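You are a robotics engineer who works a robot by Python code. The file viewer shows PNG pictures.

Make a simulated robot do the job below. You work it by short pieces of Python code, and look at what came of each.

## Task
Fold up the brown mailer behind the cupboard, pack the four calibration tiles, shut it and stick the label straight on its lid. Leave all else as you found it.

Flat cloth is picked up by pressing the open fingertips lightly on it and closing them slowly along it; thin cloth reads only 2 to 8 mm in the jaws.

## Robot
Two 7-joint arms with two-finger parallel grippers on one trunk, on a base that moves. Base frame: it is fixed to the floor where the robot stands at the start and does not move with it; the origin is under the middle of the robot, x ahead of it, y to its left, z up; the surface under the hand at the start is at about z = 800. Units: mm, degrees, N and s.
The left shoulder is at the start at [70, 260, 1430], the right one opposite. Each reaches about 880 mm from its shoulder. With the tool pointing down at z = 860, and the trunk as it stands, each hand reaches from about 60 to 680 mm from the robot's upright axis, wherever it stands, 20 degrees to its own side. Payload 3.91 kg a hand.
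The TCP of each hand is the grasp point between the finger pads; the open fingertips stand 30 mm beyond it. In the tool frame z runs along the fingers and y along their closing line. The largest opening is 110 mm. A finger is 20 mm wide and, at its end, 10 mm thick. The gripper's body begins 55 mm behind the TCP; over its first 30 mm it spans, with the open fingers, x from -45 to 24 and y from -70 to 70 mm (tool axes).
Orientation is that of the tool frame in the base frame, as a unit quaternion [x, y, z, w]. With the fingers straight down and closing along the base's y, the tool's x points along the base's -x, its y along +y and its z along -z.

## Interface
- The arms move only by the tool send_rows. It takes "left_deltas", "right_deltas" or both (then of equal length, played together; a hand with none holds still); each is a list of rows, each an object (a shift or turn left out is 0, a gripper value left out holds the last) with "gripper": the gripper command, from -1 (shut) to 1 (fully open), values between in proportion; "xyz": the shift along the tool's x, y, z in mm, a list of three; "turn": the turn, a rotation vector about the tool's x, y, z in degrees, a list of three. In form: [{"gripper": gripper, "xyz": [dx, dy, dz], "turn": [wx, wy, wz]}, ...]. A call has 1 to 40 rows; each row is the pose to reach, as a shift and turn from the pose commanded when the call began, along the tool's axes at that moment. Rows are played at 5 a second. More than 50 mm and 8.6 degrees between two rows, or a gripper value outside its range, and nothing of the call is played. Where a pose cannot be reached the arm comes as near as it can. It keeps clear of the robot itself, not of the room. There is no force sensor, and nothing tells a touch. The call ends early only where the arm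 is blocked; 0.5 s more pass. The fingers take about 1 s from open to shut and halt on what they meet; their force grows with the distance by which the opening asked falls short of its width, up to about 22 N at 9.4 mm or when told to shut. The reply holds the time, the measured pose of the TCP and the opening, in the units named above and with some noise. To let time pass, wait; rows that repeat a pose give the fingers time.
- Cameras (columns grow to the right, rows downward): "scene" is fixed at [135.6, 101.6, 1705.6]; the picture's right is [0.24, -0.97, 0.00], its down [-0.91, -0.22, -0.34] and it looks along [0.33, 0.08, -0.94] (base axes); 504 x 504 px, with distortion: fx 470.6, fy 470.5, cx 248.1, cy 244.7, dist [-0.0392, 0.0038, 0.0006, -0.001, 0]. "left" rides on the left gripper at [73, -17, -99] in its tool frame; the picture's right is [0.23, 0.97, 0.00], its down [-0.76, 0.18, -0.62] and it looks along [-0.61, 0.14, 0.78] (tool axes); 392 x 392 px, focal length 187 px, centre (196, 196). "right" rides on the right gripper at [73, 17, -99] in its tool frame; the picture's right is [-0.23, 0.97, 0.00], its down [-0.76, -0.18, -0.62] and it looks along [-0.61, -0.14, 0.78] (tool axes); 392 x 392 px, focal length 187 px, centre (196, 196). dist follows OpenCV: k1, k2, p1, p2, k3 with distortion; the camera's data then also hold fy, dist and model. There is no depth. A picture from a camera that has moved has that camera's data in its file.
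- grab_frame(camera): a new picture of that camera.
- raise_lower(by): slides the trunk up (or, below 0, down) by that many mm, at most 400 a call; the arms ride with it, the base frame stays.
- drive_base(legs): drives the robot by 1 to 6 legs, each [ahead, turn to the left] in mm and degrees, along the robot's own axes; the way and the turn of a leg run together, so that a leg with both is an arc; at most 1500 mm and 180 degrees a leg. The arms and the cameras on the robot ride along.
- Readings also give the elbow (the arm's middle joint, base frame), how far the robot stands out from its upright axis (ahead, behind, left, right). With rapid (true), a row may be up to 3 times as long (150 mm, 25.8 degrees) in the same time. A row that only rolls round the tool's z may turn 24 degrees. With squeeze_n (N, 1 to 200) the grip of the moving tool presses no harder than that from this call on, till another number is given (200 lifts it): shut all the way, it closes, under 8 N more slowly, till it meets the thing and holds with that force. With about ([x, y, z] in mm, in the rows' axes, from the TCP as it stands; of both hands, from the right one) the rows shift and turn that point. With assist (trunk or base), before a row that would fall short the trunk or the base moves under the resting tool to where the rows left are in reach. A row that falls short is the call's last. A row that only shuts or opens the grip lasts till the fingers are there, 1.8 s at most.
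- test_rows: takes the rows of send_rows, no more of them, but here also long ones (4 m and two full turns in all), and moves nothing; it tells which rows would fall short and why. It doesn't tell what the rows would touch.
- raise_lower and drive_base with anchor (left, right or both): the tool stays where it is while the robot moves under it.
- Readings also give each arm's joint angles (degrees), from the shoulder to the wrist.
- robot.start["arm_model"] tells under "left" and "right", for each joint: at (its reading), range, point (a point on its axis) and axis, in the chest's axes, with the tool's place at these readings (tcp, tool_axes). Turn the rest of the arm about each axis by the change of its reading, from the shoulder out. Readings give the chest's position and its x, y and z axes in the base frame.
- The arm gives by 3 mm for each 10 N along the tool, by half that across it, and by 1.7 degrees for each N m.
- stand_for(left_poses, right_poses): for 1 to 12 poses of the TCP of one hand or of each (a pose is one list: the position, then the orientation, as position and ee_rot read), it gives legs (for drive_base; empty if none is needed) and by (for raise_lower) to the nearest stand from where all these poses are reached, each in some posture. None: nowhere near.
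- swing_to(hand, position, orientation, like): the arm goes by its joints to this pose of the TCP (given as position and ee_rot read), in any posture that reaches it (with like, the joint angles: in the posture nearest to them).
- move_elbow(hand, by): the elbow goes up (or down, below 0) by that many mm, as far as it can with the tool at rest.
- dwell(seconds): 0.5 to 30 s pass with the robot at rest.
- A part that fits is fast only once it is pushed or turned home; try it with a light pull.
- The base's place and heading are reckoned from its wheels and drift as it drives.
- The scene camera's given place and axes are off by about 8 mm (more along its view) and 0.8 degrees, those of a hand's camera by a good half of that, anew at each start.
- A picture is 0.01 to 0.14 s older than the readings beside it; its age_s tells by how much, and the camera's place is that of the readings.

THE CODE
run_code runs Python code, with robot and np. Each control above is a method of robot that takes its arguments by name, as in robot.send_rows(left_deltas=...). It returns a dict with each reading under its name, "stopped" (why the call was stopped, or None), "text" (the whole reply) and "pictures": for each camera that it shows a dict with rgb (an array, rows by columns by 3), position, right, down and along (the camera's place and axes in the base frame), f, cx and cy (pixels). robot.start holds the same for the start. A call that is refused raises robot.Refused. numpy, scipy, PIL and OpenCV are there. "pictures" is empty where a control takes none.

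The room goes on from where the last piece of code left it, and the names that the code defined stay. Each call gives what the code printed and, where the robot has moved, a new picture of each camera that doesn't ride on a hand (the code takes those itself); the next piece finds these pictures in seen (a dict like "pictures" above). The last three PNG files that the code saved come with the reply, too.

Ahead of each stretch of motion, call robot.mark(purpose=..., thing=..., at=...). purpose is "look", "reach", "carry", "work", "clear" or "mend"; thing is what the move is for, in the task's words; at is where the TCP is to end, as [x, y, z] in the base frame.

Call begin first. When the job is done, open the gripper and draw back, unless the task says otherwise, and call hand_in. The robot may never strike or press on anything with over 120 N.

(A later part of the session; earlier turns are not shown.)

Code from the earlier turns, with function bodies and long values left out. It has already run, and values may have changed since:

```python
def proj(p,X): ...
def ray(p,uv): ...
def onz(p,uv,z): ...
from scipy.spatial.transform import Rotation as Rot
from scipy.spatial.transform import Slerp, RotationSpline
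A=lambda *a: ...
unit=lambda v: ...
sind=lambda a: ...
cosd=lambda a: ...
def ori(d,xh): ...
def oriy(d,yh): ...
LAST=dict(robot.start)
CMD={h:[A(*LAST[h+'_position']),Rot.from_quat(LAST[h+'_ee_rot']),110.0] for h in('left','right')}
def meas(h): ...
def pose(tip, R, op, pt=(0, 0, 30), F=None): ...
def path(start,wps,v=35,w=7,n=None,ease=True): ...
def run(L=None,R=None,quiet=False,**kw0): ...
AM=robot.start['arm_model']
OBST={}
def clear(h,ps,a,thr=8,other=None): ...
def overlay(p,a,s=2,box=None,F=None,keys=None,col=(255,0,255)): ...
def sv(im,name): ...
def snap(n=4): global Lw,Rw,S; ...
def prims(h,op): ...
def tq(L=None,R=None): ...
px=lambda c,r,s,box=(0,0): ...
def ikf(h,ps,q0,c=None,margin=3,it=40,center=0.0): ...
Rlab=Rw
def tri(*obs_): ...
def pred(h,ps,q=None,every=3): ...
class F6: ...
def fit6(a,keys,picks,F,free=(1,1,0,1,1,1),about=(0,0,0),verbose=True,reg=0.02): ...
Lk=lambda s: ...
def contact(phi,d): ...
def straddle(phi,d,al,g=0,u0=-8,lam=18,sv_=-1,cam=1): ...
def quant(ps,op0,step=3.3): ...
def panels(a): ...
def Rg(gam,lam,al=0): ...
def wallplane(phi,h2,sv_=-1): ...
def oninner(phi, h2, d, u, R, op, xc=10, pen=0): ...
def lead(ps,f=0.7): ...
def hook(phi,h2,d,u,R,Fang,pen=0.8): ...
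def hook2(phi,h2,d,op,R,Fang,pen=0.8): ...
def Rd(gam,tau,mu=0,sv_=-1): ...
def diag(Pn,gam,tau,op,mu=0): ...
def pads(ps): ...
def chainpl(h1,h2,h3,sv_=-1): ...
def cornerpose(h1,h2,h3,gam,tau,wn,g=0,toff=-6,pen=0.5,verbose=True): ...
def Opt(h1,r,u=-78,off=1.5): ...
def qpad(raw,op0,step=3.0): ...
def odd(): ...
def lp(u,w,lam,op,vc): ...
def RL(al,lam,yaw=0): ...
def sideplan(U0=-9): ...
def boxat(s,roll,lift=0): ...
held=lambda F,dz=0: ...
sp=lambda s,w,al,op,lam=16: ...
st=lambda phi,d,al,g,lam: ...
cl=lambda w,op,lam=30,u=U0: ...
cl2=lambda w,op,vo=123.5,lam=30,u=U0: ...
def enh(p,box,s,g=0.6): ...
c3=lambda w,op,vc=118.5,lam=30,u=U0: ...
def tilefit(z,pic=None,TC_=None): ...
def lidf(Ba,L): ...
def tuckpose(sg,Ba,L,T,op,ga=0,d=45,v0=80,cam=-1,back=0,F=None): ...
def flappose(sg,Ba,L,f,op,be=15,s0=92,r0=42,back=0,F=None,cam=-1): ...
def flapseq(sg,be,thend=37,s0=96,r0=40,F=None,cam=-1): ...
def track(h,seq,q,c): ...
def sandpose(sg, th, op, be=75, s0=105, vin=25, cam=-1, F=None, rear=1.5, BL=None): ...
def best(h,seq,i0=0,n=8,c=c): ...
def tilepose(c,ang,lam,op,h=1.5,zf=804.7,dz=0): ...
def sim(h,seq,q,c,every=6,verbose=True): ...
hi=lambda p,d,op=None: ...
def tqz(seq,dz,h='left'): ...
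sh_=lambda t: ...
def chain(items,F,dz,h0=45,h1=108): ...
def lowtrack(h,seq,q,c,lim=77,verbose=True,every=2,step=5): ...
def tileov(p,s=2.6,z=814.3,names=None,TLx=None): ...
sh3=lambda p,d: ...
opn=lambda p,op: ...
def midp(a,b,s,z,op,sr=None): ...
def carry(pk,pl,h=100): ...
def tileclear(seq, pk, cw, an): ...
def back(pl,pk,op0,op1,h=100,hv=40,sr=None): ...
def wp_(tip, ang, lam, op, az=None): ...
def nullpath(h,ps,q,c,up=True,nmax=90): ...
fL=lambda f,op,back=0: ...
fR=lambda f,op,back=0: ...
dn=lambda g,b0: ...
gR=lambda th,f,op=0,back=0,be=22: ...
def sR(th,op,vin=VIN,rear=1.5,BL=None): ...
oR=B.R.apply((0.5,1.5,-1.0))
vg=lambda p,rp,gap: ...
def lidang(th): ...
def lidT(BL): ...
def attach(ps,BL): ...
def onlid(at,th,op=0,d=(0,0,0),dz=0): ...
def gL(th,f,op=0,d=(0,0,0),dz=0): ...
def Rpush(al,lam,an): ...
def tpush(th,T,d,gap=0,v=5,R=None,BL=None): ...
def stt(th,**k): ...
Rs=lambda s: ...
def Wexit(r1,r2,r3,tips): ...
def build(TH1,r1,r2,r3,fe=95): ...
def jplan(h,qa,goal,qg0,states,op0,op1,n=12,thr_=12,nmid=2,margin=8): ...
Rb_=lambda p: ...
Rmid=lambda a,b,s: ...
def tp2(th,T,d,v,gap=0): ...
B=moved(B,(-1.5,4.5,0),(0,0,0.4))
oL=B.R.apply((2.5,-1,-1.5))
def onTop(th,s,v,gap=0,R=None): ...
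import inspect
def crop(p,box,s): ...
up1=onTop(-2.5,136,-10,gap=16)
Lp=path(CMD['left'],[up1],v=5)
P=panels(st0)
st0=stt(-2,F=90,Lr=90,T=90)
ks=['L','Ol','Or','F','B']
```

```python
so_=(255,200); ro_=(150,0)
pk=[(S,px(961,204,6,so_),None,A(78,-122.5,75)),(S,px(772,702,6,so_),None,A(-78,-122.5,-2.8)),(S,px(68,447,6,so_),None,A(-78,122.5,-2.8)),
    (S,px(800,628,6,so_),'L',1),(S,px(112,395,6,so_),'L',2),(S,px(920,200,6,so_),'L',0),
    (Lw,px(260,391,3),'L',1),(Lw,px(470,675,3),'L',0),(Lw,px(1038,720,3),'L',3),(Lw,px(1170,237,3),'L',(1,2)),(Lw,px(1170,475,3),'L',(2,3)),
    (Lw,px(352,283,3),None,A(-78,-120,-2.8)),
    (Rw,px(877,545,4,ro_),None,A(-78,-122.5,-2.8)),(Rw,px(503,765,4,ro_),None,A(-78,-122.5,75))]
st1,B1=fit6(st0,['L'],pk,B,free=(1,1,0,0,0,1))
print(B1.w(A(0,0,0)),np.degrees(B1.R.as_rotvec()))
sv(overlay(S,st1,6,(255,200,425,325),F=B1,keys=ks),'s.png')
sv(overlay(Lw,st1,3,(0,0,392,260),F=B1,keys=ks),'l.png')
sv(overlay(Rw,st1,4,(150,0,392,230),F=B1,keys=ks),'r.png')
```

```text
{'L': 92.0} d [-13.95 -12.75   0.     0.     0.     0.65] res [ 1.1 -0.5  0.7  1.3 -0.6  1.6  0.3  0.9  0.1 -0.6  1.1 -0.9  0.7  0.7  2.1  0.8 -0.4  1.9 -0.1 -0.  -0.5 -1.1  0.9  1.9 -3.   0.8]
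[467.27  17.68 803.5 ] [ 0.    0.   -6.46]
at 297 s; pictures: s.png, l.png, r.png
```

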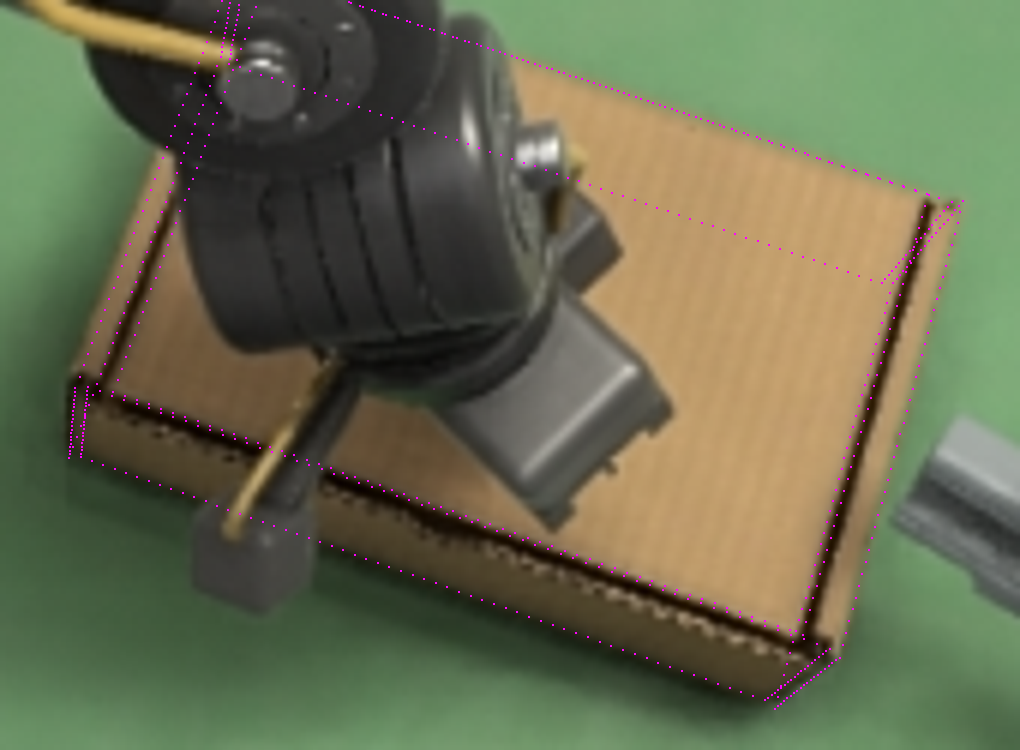

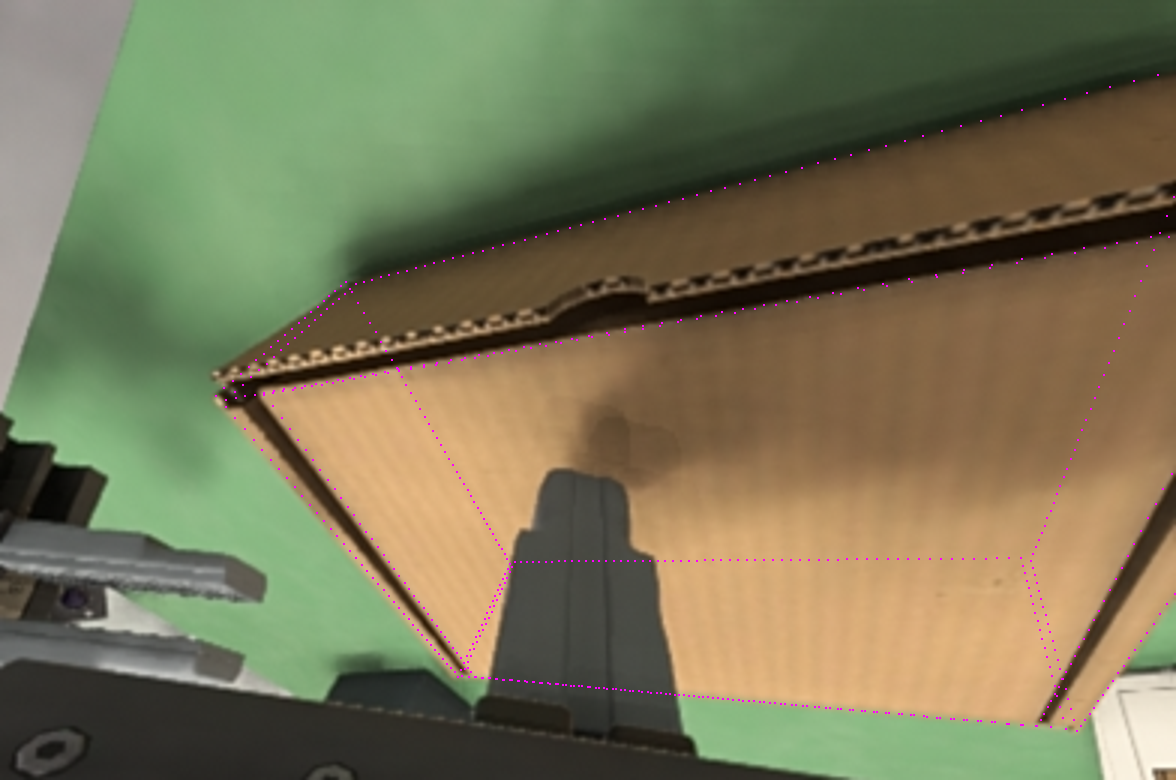

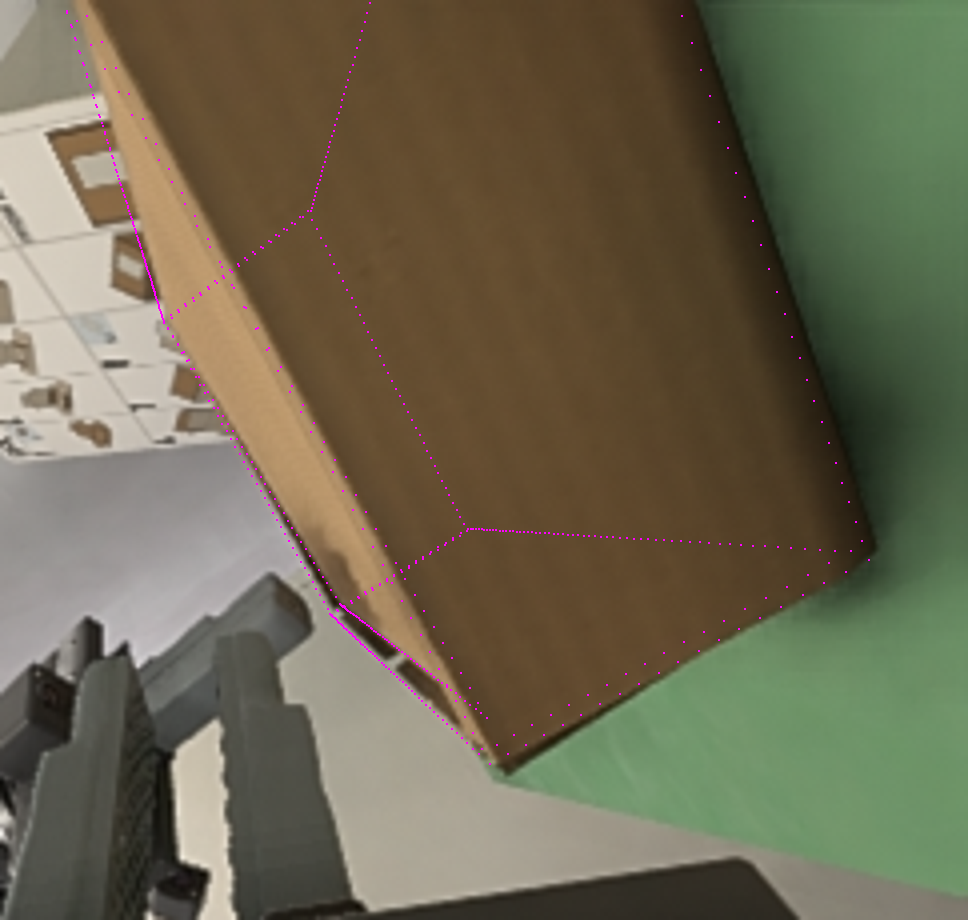

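```python
B=B1; STc=dict(st1)
print(prims('right',0)); print(AM['right']['range'])
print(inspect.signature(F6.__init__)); 
class Fr_:
    def __init__(s,o,R): s.o=A(*o); s.R=R
    def w(s,p): return s.R.apply(p)+s.o
    def b(s,p): return s.R.inv().apply(np.asarray(p)-s.o)
LY=5.4; Rz=lambda a:Rot.from_euler('z',a,degrees=True); Ry=lambda a:Rot.from_euler('y',a,degrees=True)
LF=Fr_(A(608,-279.5,877.9)+Rz(LY).apply([0,-38,0]),Rz(LY))   # origin: middle of near edge
def grip(F,psi,d=14,vv=0,op=0,back=0,up=0,pit=0):
    R0=Ry(pit)*oriy(A(cosd(psi),sind(psi),0),A(0,0,-1)); R=F.R*R0
    return [F.w(A(d,vv,up))-R.apply([0,0,30+back]),R,float(op)]
def labF(pit,h,du=0,dv=0,yaw=0,L=118):
    # label frame above the lid: far end centre at (59+du,-21.5+dv,lid+h), pitched nose down
    R=B.R*Rz(yaw)*Ry(pit); far=B.w(A(L/2+1+du,-21.5+dv,75.2+h)); return Fr_(far-R.apply([L,0,0]),R)
c=A(*LAST['chest position']); q0=A(*LAST['right_joint angles'])
for psi in (20,30,40,45,50):
  for pit in (8,14):
    g1=grip(LF,psi,pit=0); g2=grip(labF(pit,0),psi)
    qa,ea=ikf('right',g1,q0,center=1); qb,eb=ikf('right',g2,q0,center=1)
    print(psi,pit,'disp',qa.round(),round(ea,1),'box',qb.round(),round(eb,1),clear('right',g2,STc,8))
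```

```text
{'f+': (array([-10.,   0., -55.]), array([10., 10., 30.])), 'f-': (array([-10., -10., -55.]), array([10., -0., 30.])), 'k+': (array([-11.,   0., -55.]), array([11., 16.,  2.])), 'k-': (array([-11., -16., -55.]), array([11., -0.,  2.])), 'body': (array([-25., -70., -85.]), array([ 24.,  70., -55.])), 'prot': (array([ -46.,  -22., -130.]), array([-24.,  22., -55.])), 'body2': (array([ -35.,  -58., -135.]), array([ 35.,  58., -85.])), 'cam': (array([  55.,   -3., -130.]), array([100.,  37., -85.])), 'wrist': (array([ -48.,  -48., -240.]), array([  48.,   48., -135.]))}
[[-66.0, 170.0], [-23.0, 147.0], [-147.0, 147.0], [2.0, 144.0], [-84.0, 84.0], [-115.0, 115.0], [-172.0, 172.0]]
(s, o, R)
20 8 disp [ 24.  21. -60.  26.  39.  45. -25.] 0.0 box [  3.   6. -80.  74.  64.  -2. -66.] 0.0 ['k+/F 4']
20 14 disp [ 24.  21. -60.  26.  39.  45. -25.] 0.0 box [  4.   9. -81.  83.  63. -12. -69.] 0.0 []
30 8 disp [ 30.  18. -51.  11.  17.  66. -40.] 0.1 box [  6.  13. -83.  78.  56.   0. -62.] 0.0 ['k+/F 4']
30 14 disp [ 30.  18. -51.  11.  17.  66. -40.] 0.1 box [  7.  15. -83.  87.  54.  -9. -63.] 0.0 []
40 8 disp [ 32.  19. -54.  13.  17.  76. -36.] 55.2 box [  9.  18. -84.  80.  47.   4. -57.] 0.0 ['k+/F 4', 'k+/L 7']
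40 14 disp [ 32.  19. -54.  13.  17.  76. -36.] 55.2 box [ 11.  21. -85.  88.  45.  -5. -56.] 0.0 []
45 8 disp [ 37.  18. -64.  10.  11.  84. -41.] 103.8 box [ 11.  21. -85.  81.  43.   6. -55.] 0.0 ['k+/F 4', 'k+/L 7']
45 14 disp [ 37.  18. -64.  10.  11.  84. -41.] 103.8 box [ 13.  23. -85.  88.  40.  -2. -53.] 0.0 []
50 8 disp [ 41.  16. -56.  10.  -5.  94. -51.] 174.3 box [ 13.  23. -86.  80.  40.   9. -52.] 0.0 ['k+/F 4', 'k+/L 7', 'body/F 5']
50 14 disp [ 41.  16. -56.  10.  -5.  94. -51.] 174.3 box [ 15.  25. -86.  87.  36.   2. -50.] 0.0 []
at 297 s; pictures: none, as the robot has not moved
```

```python
PSI=18
# label obstacle, corrected
g=np.linspace(0,1,14); OBST['label']=LF.w(np.array([[a*118,(b-.5)*76,0] for a in g for b in g]))
pre=sh3(grip(LF,PSI,d=14,op=26,back=52,pit=5),oR); gp=sh3(grip(LF,PSI,d=14,op=26,pit=5),oR)
r0=CMD['right']
mid=[r0[0]*0.5+pre[0]*0.5+A(-18,-18,10),Slerp([0,1],Rot.concatenate([r0[1],pre[1]]))(0.5),26.]
RV=ori(A(0,0,-1),A(-1,0,0))
def lidw(u): return 75.7-(76-u)*np.tan(np.radians(2.3))
RVl=Ry(-2.3)*RV
def dab(u,h,v=-21.5,op=30,R=None): return sh3(pose(A(u,v,lidw(u)+h),R or RVl,op),oL)
hov=dab(10,75)
Rp=path(r0,[mid,pre],v=32); Lp=path(CMD['left'],[hov],n=len(Rp))
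print(len(Rp),tq(Lp,Rp),tq(None,[pre,gp]))
pred('right',Rp); pred('left',Lp)
for i,(a,b) in enumerate(zip(Lp,Rp)): print(i,clear('right',b,STc,10,a),clear('left',a,STc,6))
print(clear('right',gp,STc,12))
```

```text
10 OK OK
   0 [ 25.  43. -88.  86.  20.  26. -31.] [ 197. -498. 1156.] 0.0
   3 [ 20.  47. -83.  83.  29.  25. -31.] [ 170. -515. 1161.] 0.0
   6 [ 16.  44. -75.  71.  37.  24. -29.] [ 161. -501. 1145.] 0.0
   9 [ 17.  35. -68.  53.  41.  26. -26.] [ 178. -455. 1116.] 0.0
  min cupboard gap 982 max err 0.0
   0 [  69.   12. -115.   97.  -42.  -27.  131.] [ 417.  314. 1280.] 0.0
   3 [  71.    8. -110.   93.  -55.  -25.  145.] [ 425.  284. 1290.] 0.0
   6 [  73.    2. -106.   86.  -67.  -20.  157.] [ 430.  246. 1303.] 0.0
   9 [  74.   -2. -103.   78.  -74.  -15.  163.] [ 431.  216. 1313.] 0.0
  min cupboard gap 292 max err 0.0
0 [] []
1 [] []
2 [] []
3 [] []
4 [] []
5 [] []
6 [] []
7 [] []
8 [] []
9 [] []
['f-/label 12']
at 297 s; pictures: scene
```

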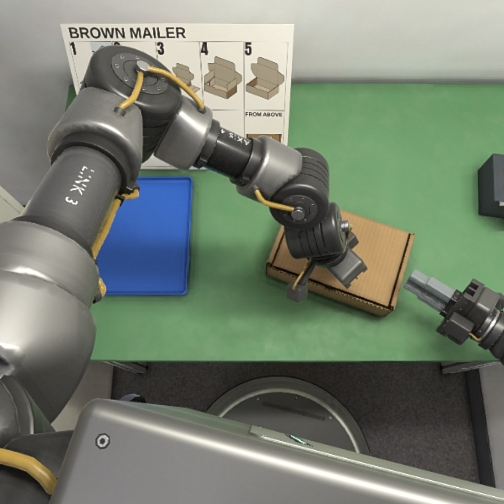

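```python
def Rrub(az,lean):
    xh=A(cosd(az),sind(az),0); return Ry(-2.3)*ori(A(0,0,-1)*cosd(lean)-xh*sind(lean),xh)
qL=A(*LAST['left_joint angles'])
for az in (130,145,160,173):
  for lean in (0,10,20):
    R_=Rrub(az,lean); seq=path(CMD['left'],[dab(10,75,R=R_),dab(48,0,R=R_),dab(-50,0,R=R_)],v=20); q=qL; Q=[]; em=0
    for p_ in seq:
        q,e=ikf('left',p_,q,center=1); Q.append(q); em=max(em,e)
    Q=np.array(Q); print(az,lean,round(em,1),Q.min(0).round(),Q.max(0).round())
```

```text
130 0 0.0 [  69.  -10. -120.   57.  -63.  -25.  104.] [  81.   11. -114.   97.  -45.   -3.  130.]
130 10 0.0 [  67.   -1. -117.   70.  -55.  -30.  104.] [  79.   12. -114.   98.  -43.  -14.  128.]
130 20 0.0 [  64.    7. -116.   79.  -46.  -38.   99.] [  77.   13. -114.  100.  -37.  -22.  127.]
145 0 0.0 [  67.   -9. -117.   56.  -66.  -26.  118.] [  79.   11. -112.   97.  -45.   -5.  136.]
145 10 0.0 [  65.   -1. -115.   71.  -59.  -34.  119.] [  78.   12. -112.   98.  -44.  -19.  135.]
145 20 0.0 [  62.    5. -115.   80.  -52.  -46.  115.] [  76.   12. -113.  100.  -40.  -29.  132.]
160 0 0.0 [  66.   -9. -114.   56.  -68.  -26.  130.] [  77.   11. -110.   97.  -45.   -7.  146.]
160 10 0.0 [  63.   -2. -114.   70.  -64.  -38.  133.] [  76.   12. -109.   98.  -44.  -23.  149.]
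160 20 0.0 [  59.    3. -115.   79.  -60.  -52.  131.] [  74.   12. -109.  100.  -43.  -30.  151.]
173 0 0.0 [  64.   -8. -114.   55.  -70.  -27.  135.] [  76.   11. -106.   97.  -46.  -10.  157.]
173 10 0.0 [  60.   -3. -114.   68.  -69.  -40.  134.] [  75.   12. -105.   98.  -45.  -26.  162.]
173 20 0.0 [  56.    1. -114.   77.  -69.  -56.  134.] [  73.   12. -104.  100.  -44.  -31.  168.]
at 297 s; pictures: none, as the robot has not moved
```

```python
RVl=Rrub(150,0)
hov=dab(-5,75,op=28)
Lp=path(CMD['left'],[hov],n=len(Rp))
print(tq(Lp,Rp),[clear('left',a,STc,6) for a in Lp[:3]])
robot.mark(purpose='reach',thing='label',at=[float(x) for x in pre[0]])
run(Lp,Rp)
snap(4)
sv(crop(S,(250,130,504,380),4),'s.png')
sv(crop(Lw,(0,0,392,260),2.5),'l.png')
sv(crop(Rw,(0,0,392,260),3),'r.png')
```

```text
OK [[], [], []]
left pos [460.7  -4.1 980.5] err(box) [-0.37  0.15  1.08] roterr [0.14 0.16 0.2 ] open 27.7 q [79.1, -3.2, -112.8, 83.8, -66.5, -10.6, 141.1]
right pos [ 549.5 -346.7  884.6] err(box) [-1.71  0.21  0.9 ] roterr [0.37 0.26 0.21] open 25.3 q [17.0, 35.7, -68.3, 54.4, 41.0, 25.4, -26.5]
t 299.5 chest [0.7, -0.1, 1424.1] base [0.4, 0.5, -0.1]
at 299 s; pictures: scene, s.png, l.png, r.png
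```

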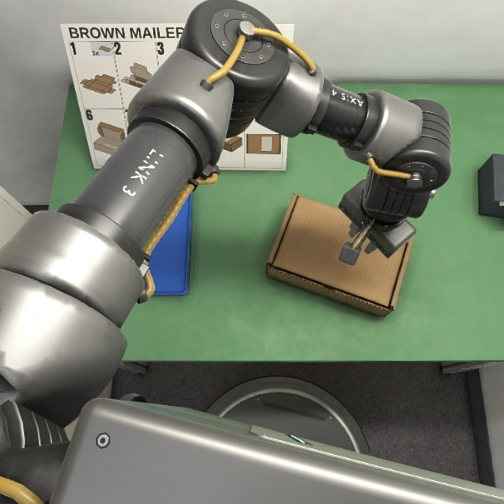

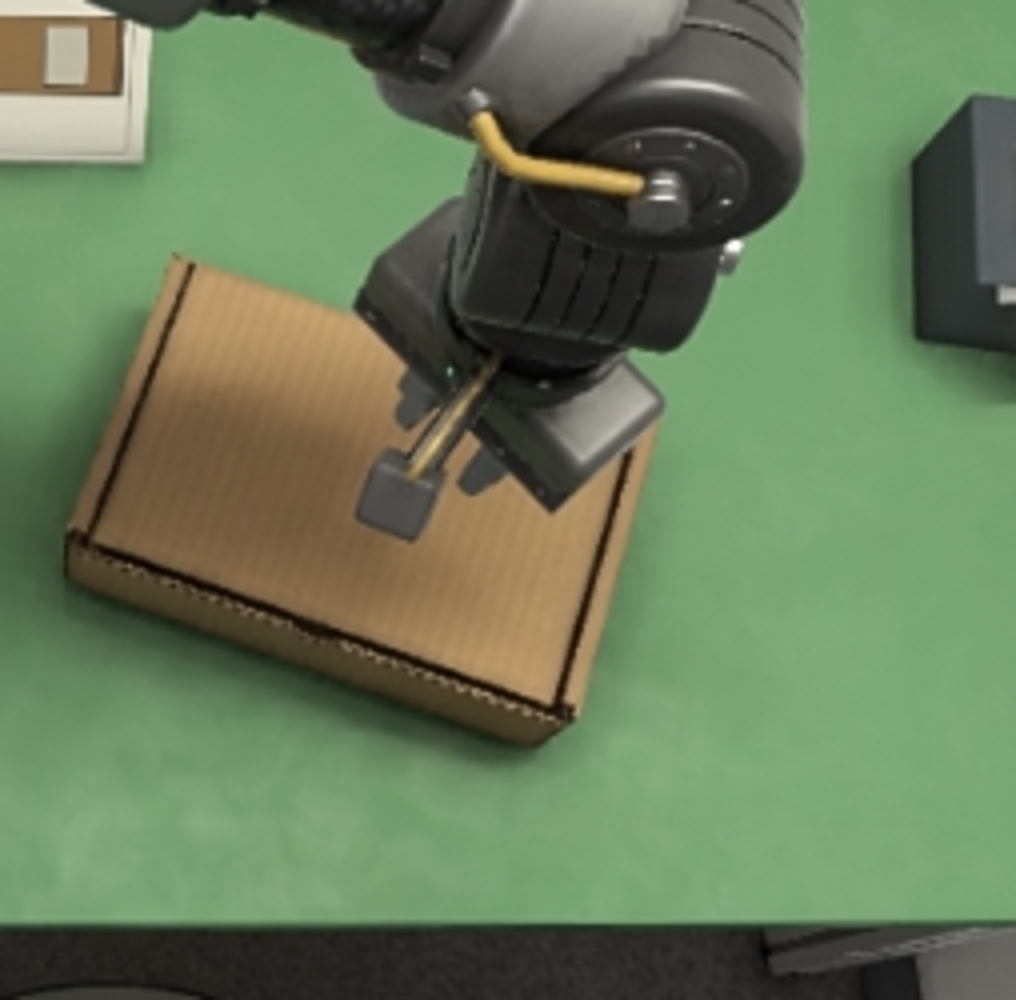

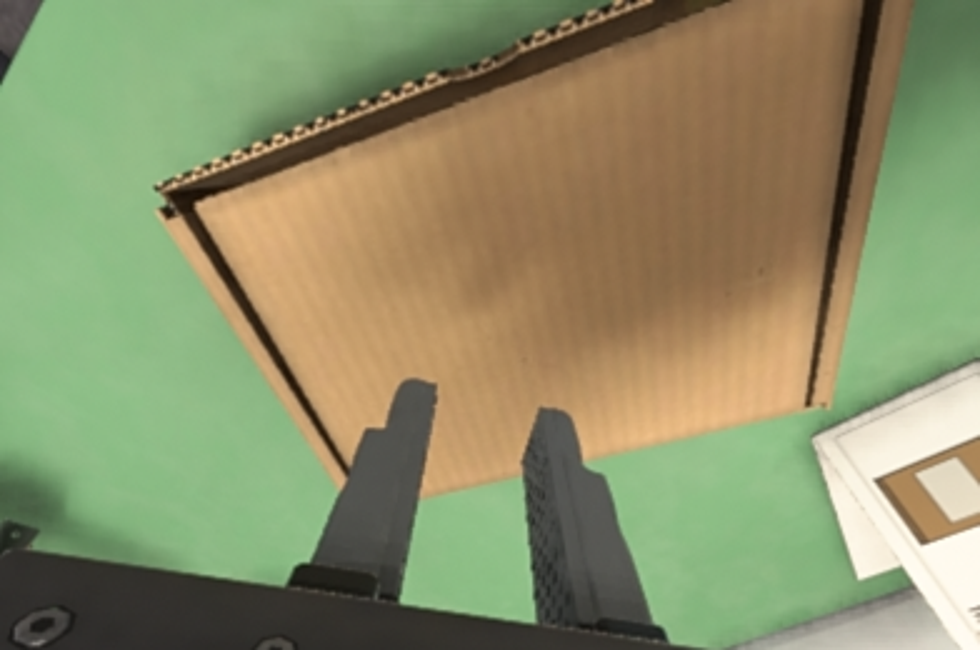

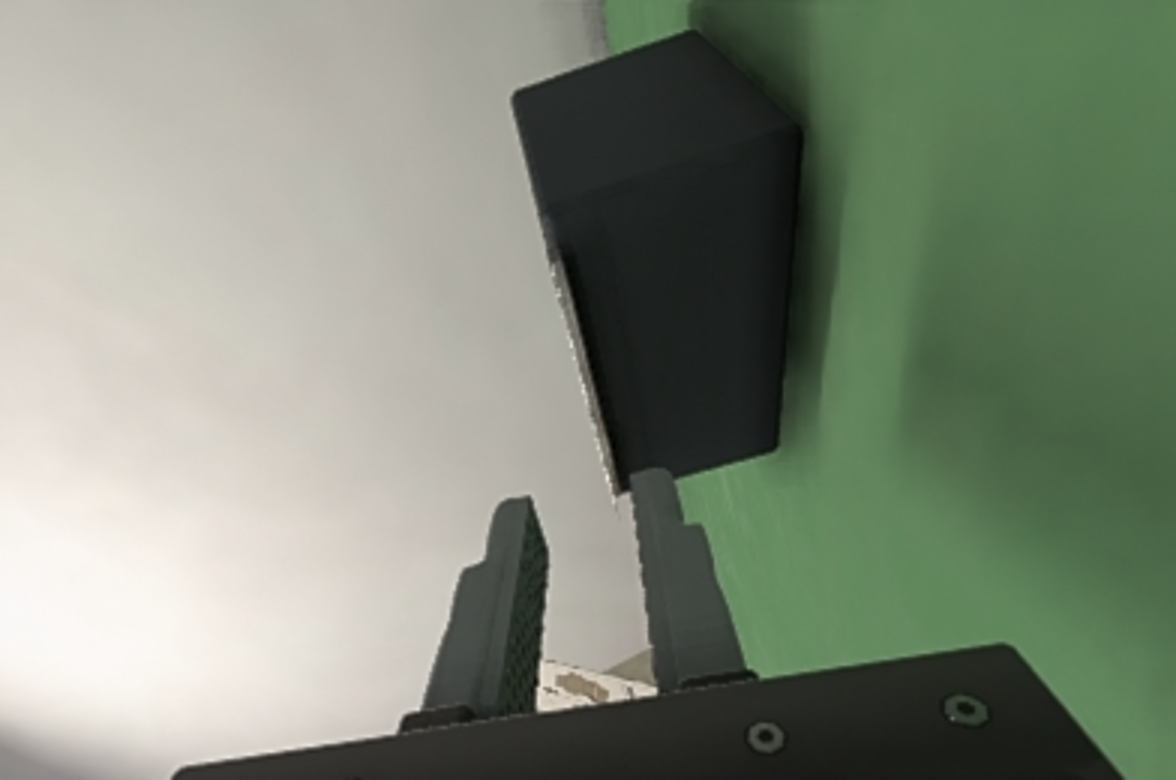

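```python
print(Rw['position'])
def ovl(p,polys,box,s,cols=((255,0,255),(0,255,255),(255,255,0)),step=4):
    im=crop(p,box,s).copy()
    for P,col in zip(polys,list(cols)*5):
        for a_,b_ in zip(P,np.roll(P,-1,0)):
            e=np.linspace(a_,b_,int(np.linalg.norm(b_-a_)/step)+2); e=e[((e-p['position'])@p['along'])>20]
            for q in (proj(p,e)-box[:2]+0.5)*s:
                if 0<=q[0]<im.shape[1]-1 and 0<=q[1]<im.shape[0]-1: im[int(q[1]):int(q[1])+2,int(q[0]):int(q[0])+2]=col
    return im
LAB=lambda F,L=118,W=76:F.w(np.array([[0,W/2,0],[L,W/2,0],[L,-W/2,0],[0,-W/2,0.]]))
sv(np.hstack([crop(Rw,(160,20,225,190),6),ovl(Rw,[LAB(LF)],(160,20,225,190),6,step=6)]),'a.png')
sv(ovl(Rlab,[LAB(LF)],(270,150,392,272),8),'b.png')
print(proj(Rw,LAB(LF)))
```

```text
[ 486.16 -457.57  871.61]
[[202.69 176.77]
 [188.52 117.82]
 [172.34  61.12]
 [185.22 119.31]]
at 299 s; pictures: a.png, b.png
```

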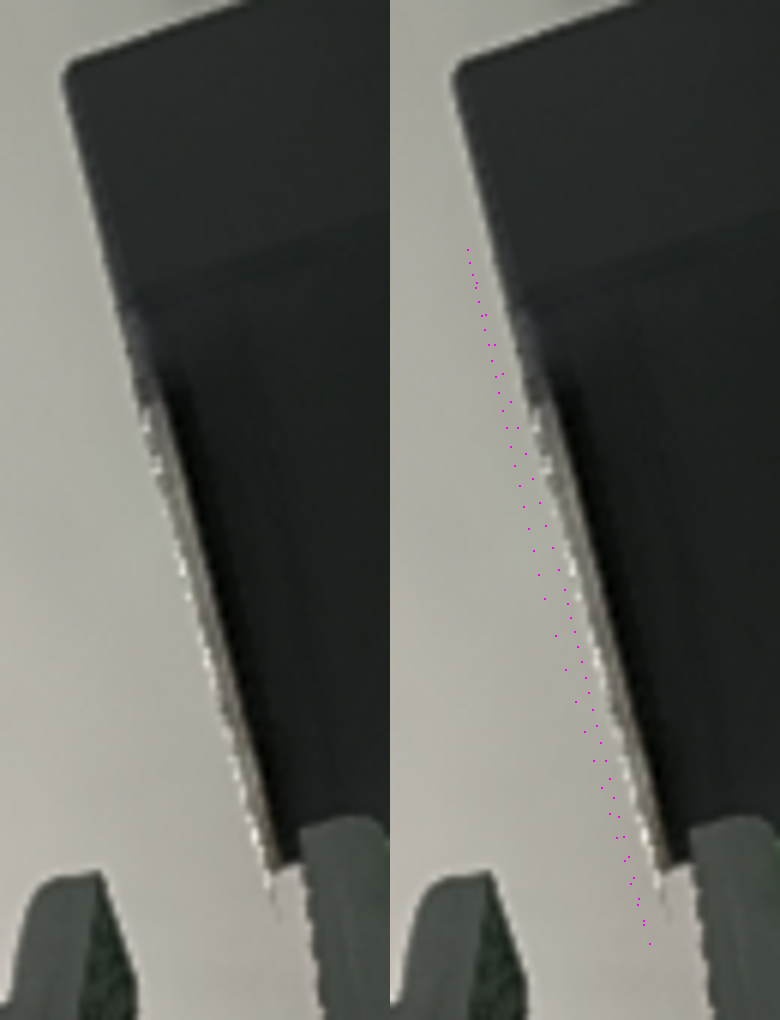

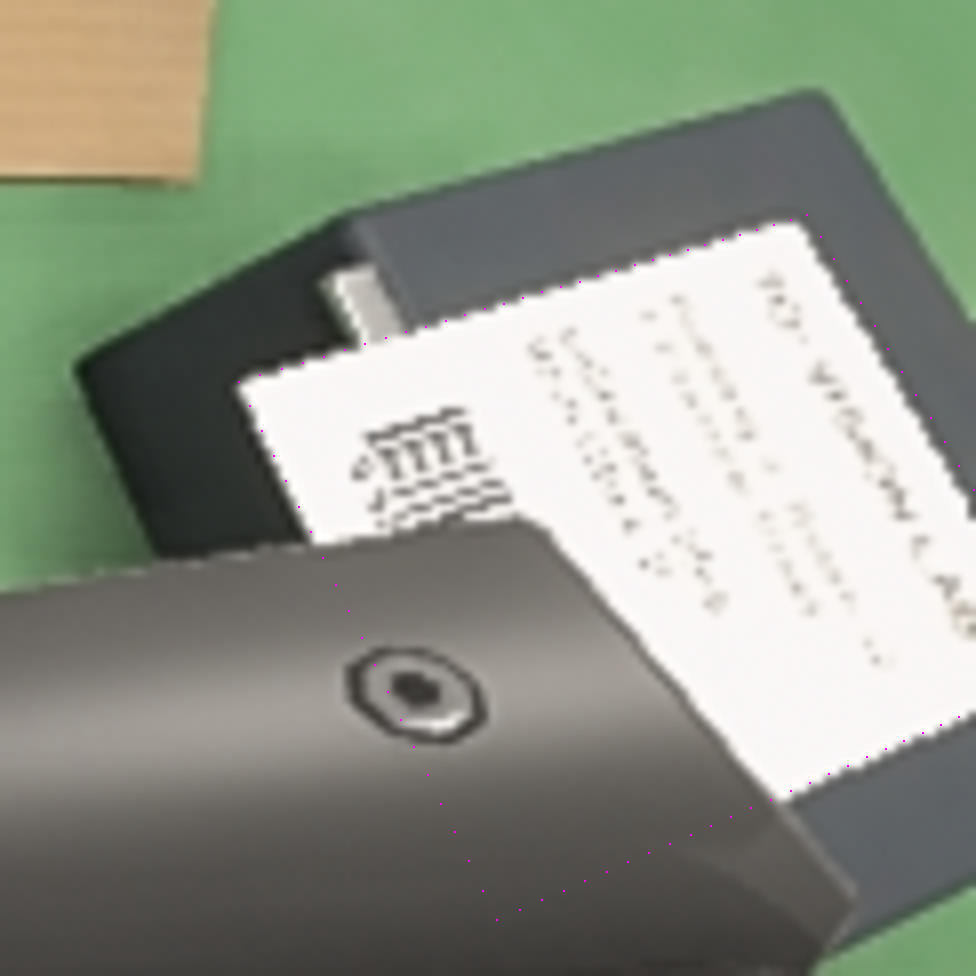

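```python
o_=(160,20)
X,e=tri((Rlab,px(238,384,8,(270,150))),(Rw,px(278,916,6,o_))); print(X,e)
for uv in ((278,916),(235,765),(205,655),(183,572),(155,465),(66,75),(122,315)):
    d=unit(ray(Rw,px(*uv,6,o_))); print(uv,np.round(d,4),'z at 200mm',round(Rw['position'][2]+200*d[2],1))
# dispenser corners from this view
for nm,uv in (('near-right bottom',(803,130)),('near-left bottom',(778,448)),('far-right bottom',(695,30))):
    print(nm,np.round(onz(Rw,px(*uv,3),801),1))
print(np.round(onz(Rlab,px(78,368,8,(270,150)),801),1))
for nm,uv in (('top near-left',(345,213)),('top far-left',(820,90)),('bar front-left',(325,272))): print(nm,np.round(onz(Rlab,px(*uv,8,(270,150)),872),1))
```

```text
[ 612.91 -279.12  872.89] 0.4013071126045782
(278, 916) [0.58 0.81 0.01] z at 200mm 873.0
(235, 765) [0.68 0.73 0.01] z at 200mm 873.5
(205, 655) [0.75 0.66 0.01] z at 200mm 873.6
(183, 572) [0.79 0.61 0.01] z at 200mm 873.6
(155, 465) [0.84 0.55 0.01] z at 200mm 873.5
(66, 75) [ 0.94  0.33 -0.  ] z at 200mm 871.4
(122, 315) [0.89 0.46 0.  ] z at 200mm 872.4
near-right bottom [ 649.3 -373.6  801. ]
near-left bottom [ 638.5 -262.2  801. ]
far-right bottom [ 754.1 -363.8  801. ]
[ 644.1 -256.3  801. ]
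top near-left [ 644.1 -254.9  872. ]
top far-left [ 752.1 -244.9  872. ]
bar front-left [ 636.  -263.9  872. ]
at 299 s; pictures: none, as the robot has not moved
```

```python
LY=5.3; LL,LW_=118.5,78
LF=Fr_(A(612.6,-279.1,873.3)+Rz(LY).apply([0,-LW_/2,0]),Rz(LY))
OBST['label']=LF.w(np.array([[a*LL,(b-.5)*LW_,0] for a in g for b in g]))
oR2=A(1.2,0,-1.0)
gp=sh3(grip(LF,PSI,d=12,op=26,pit=4),oR2)
Rp=path(CMD['right'],[gp],v=15)
print(len(Rp),tq(None,Rp),clear('right',gp,STc,14))
robot.mark(purpose='reach',thing='label',at=[float(x) for x in gp[0]])
run(None,Rp)
snap(3)
sv(np.hstack([crop(Rw,(130,60,280,230),4),ovl(Rw,[LAB(LF,LL,LW_)],(130,60,280,230),4,step=6)]),'a.png')
print('tip',LF.b(meas('right')[0]+meas('right')[1].apply([0,0,30])).round(1))
```

```text
5 OK ['f+/label 13', 'f-/label 12', 'body/table 7']
left pos [460.7  -4.  980.4] err(box) [-0.38  0.25  0.98] roterr [0.   0.07 0.2 ] open 27.7 q [79.1, -3.2, -112.8, 83.8, -66.5, -10.6, 141.1]
right pos [ 600.1 -326.9  875.6] err(box) [-1.96  1.57  1.31] roterr [0.31 0.26 0.36] open 25.3 q [22.7, 25.6, -64.4, 37.1, 37.1, 33.4, -25.7]
t 300.8 chest [0.7, 0.1, 1424.1] base [0.4, 0.5, -0.1]
tip [11.5  2.   0.3]
at 301 s; pictures: scene, a.png
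```

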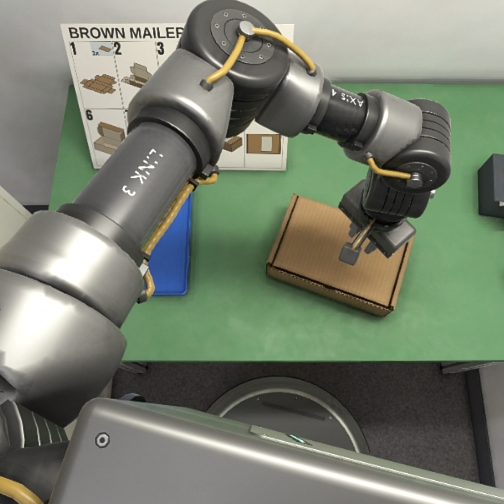

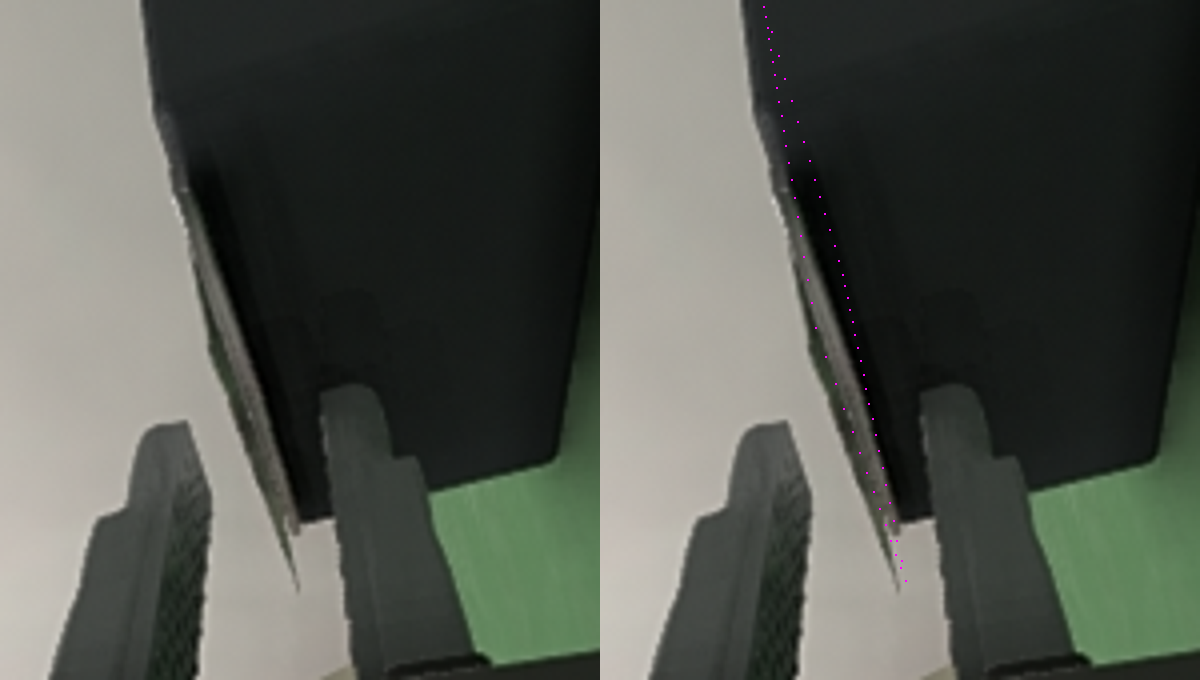

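```python
Rpre=Rw
o_=(130,60)
print(tri((Rlab,px(238,384,8,(270,150))),(Rw,px(299,592,4,o_))))
gc=opn(sh3(gp,A(0,0,1.0)),0)
robot.mark(purpose='reach',thing='label',at=[float(x) for x in gc[0]])
run(None,[opn(gc,12),gc,gc,gc],squeeze_n=200)
snap(3)
sv(np.hstack([crop(Rpre,(130,60,280,230),4),crop(Rw,(130,60,280,230),4)]),'a.png')
Rcl=Rw; Tcl=meas('right')
```

```text
(array([ 610.08, -279.4 ,  875.32]), np.float64(0.08979732183453074))
left pos [459.9  -3.8 978.9] err(box) [-1.2   0.36 -0.52] roterr [0.   0.07 0.2 ] open 27.7 q [79.1, -3.2, -112.8, 83.8, -66.5, -10.6, 141.1]
right pos [ 599.5 -327.   877. ] err(box) [-2.54  1.41  1.71] roterr [ 0.36 -0.51 -0.17] open 0.5 q [22.6, 25.5, -64.0, 37.1, 37.7, 33.4, -26.0]
t 301.9 chest [-0.1, 0.4, 1424.1] base [0.4, 0.5, -0.1]
at 302 s; pictures: scene, a.png
```

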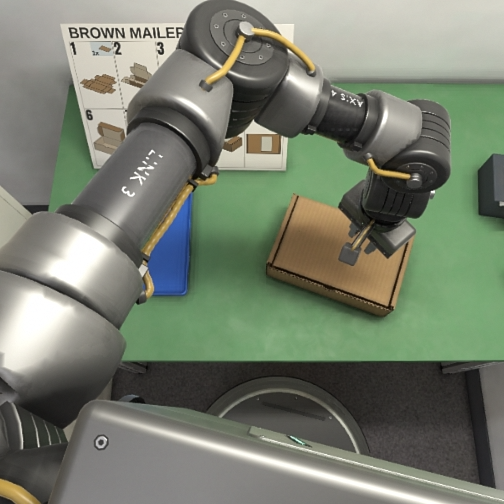

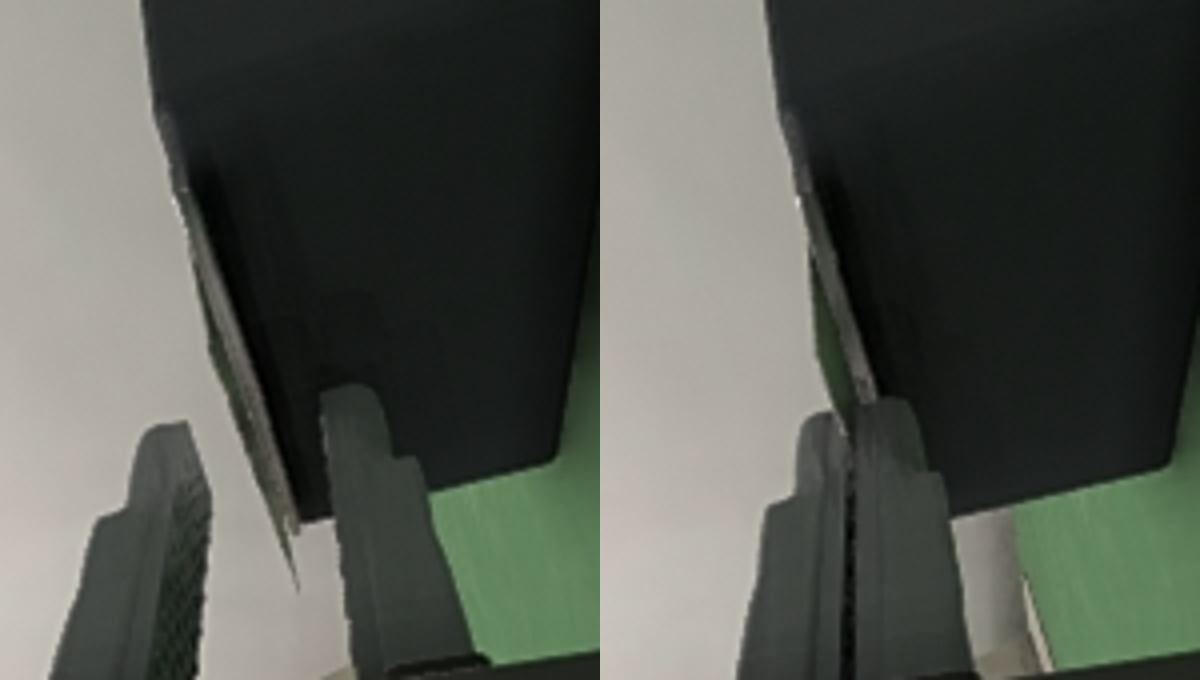

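```python
def gl(d,up,pit): return sh3(grip(LF,PSI,d=d,up=up+1,op=0,pit=pit),oR2)
Rp=path(CMD['right'],[gl(12,8,6),gl(10,22,6)],v=6)
print(len(Rp),tq(None,Rp))
robot.mark(purpose='carry',thing='label',at=[float(x) for x in Rp[-1][0]])
Sb=S
run(None,Rp)
snap(3)
sv(np.hstack([crop(Rcl,(130,0,280,230),4),crop(Rw,(130,0,280,230),4)]),'a.png')
sv(np.hstack([crop(Sb,(454,140,504,240),8),crop(S,(454,140,504,240),8)]),'b.png')
```

```text
5 OK
left pos [460.4  -4.1 978.8] err(box) [-0.66  0.12 -0.62] roterr [0.   0.07 0.2 ] open 27.7 q [79.1, -3.2, -112.8, 83.8, -66.5, -10.6, 141.1]
right pos [ 599.2 -327.   898.7] err(box) [-0.97  1.76  0.42] roterr [0.32 0.04 0.2 ] open 0.5 q [22.8, 33.2, -68.6, 52.1, 35.8, 22.9, -26.9]
t 303.4 chest [0.6, -0.1, 1424.1] base [0.4, 0.5, -0.1]
at 303 s; pictures: scene, a.png, b.png
```

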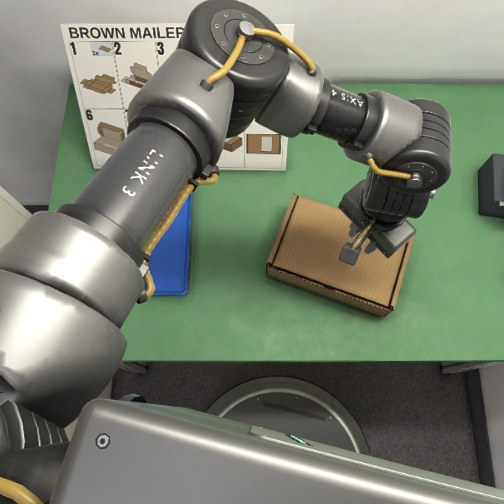

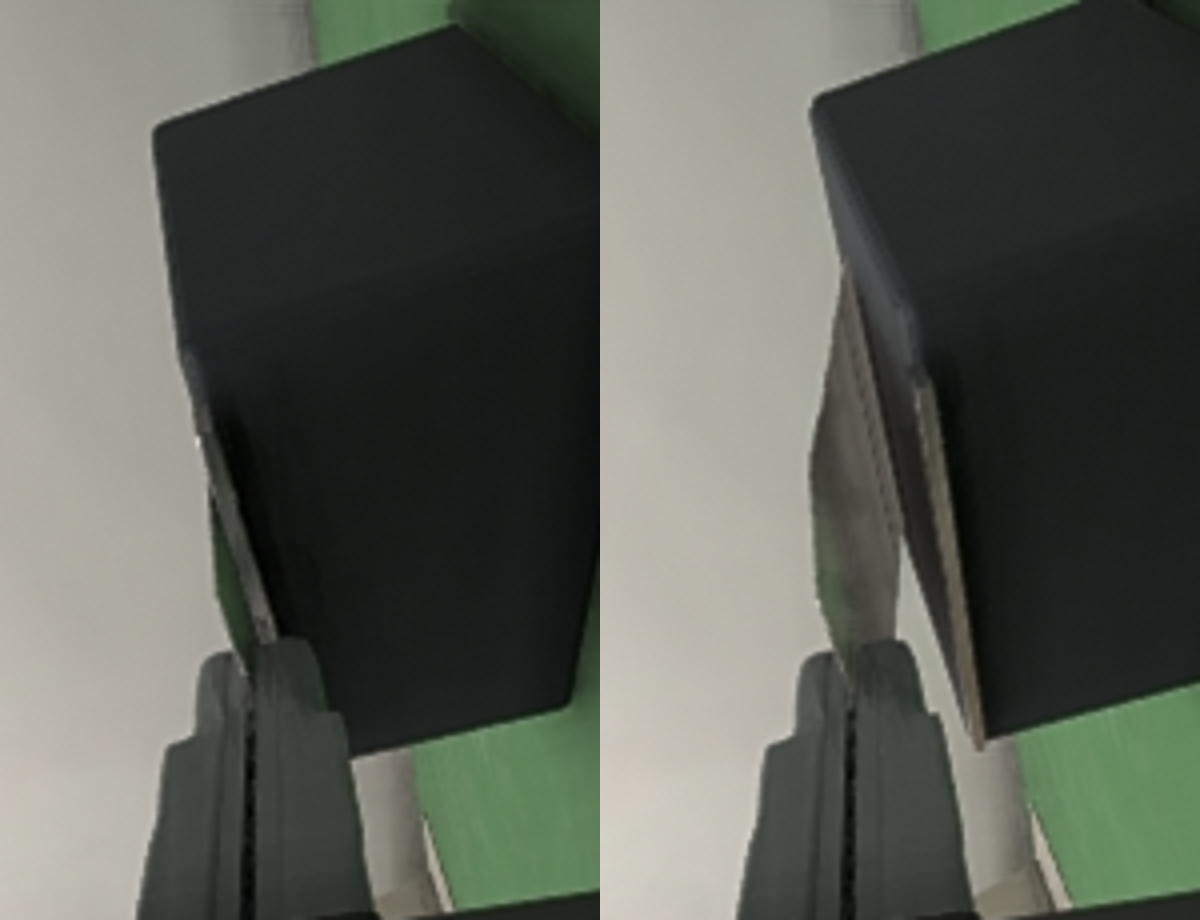

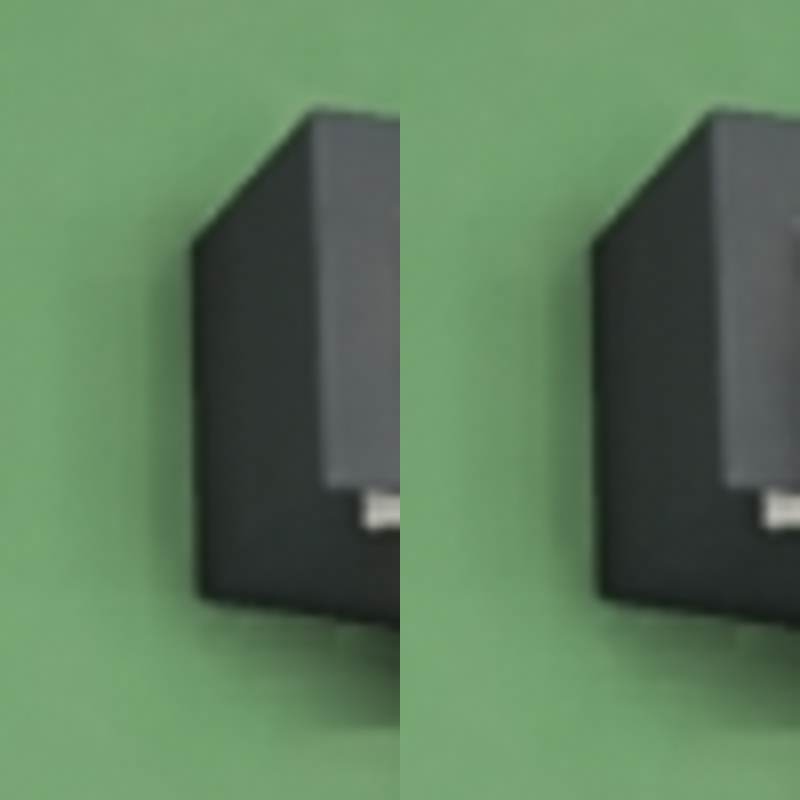

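```python
R22=Rw
Rp=path(CMD['right'],[gl(8,40,5),gl(-2,62,4)],v=11)
print(len(Rp),tq(None,Rp))
robot.mark(purpose='carry',thing='label',at=[float(x) for x in Rp[-1][0]])
run(None,Rp)
snap(3)
sv(np.hstack([crop(R22,(130,0,280,230),4),crop(Rw,(150,0,300,230),4)]),'a.png')
sv(np.hstack([crop(Sb,(454,140,504,240),8),crop(S,(454,140,504,240),8)]),'b.png')
```

```text
5 OK
left pos [460.1  -4.3 978.9] err(box) [-0.94 -0.12 -0.52] roterr [0.   0.07 0.2 ] open 27.7 q [79.1, -3.2, -112.8, 83.8, -66.5, -10.6, 141.1]
right pos [ 586.7 -329.1  938.5] err(box) [-1.32  0.73  1.21] roterr [ 0.04 -0.07  0.13] open 0.5 q [21.6, 39.9, -69.5, 65.9, 37.1, 16.7, -29.9]
t 304.7 chest [-0.2, -1.2, 1424.1] base [0.4, 0.5, -0.1]
at 305 s; pictures: scene, a.png, b.png
```

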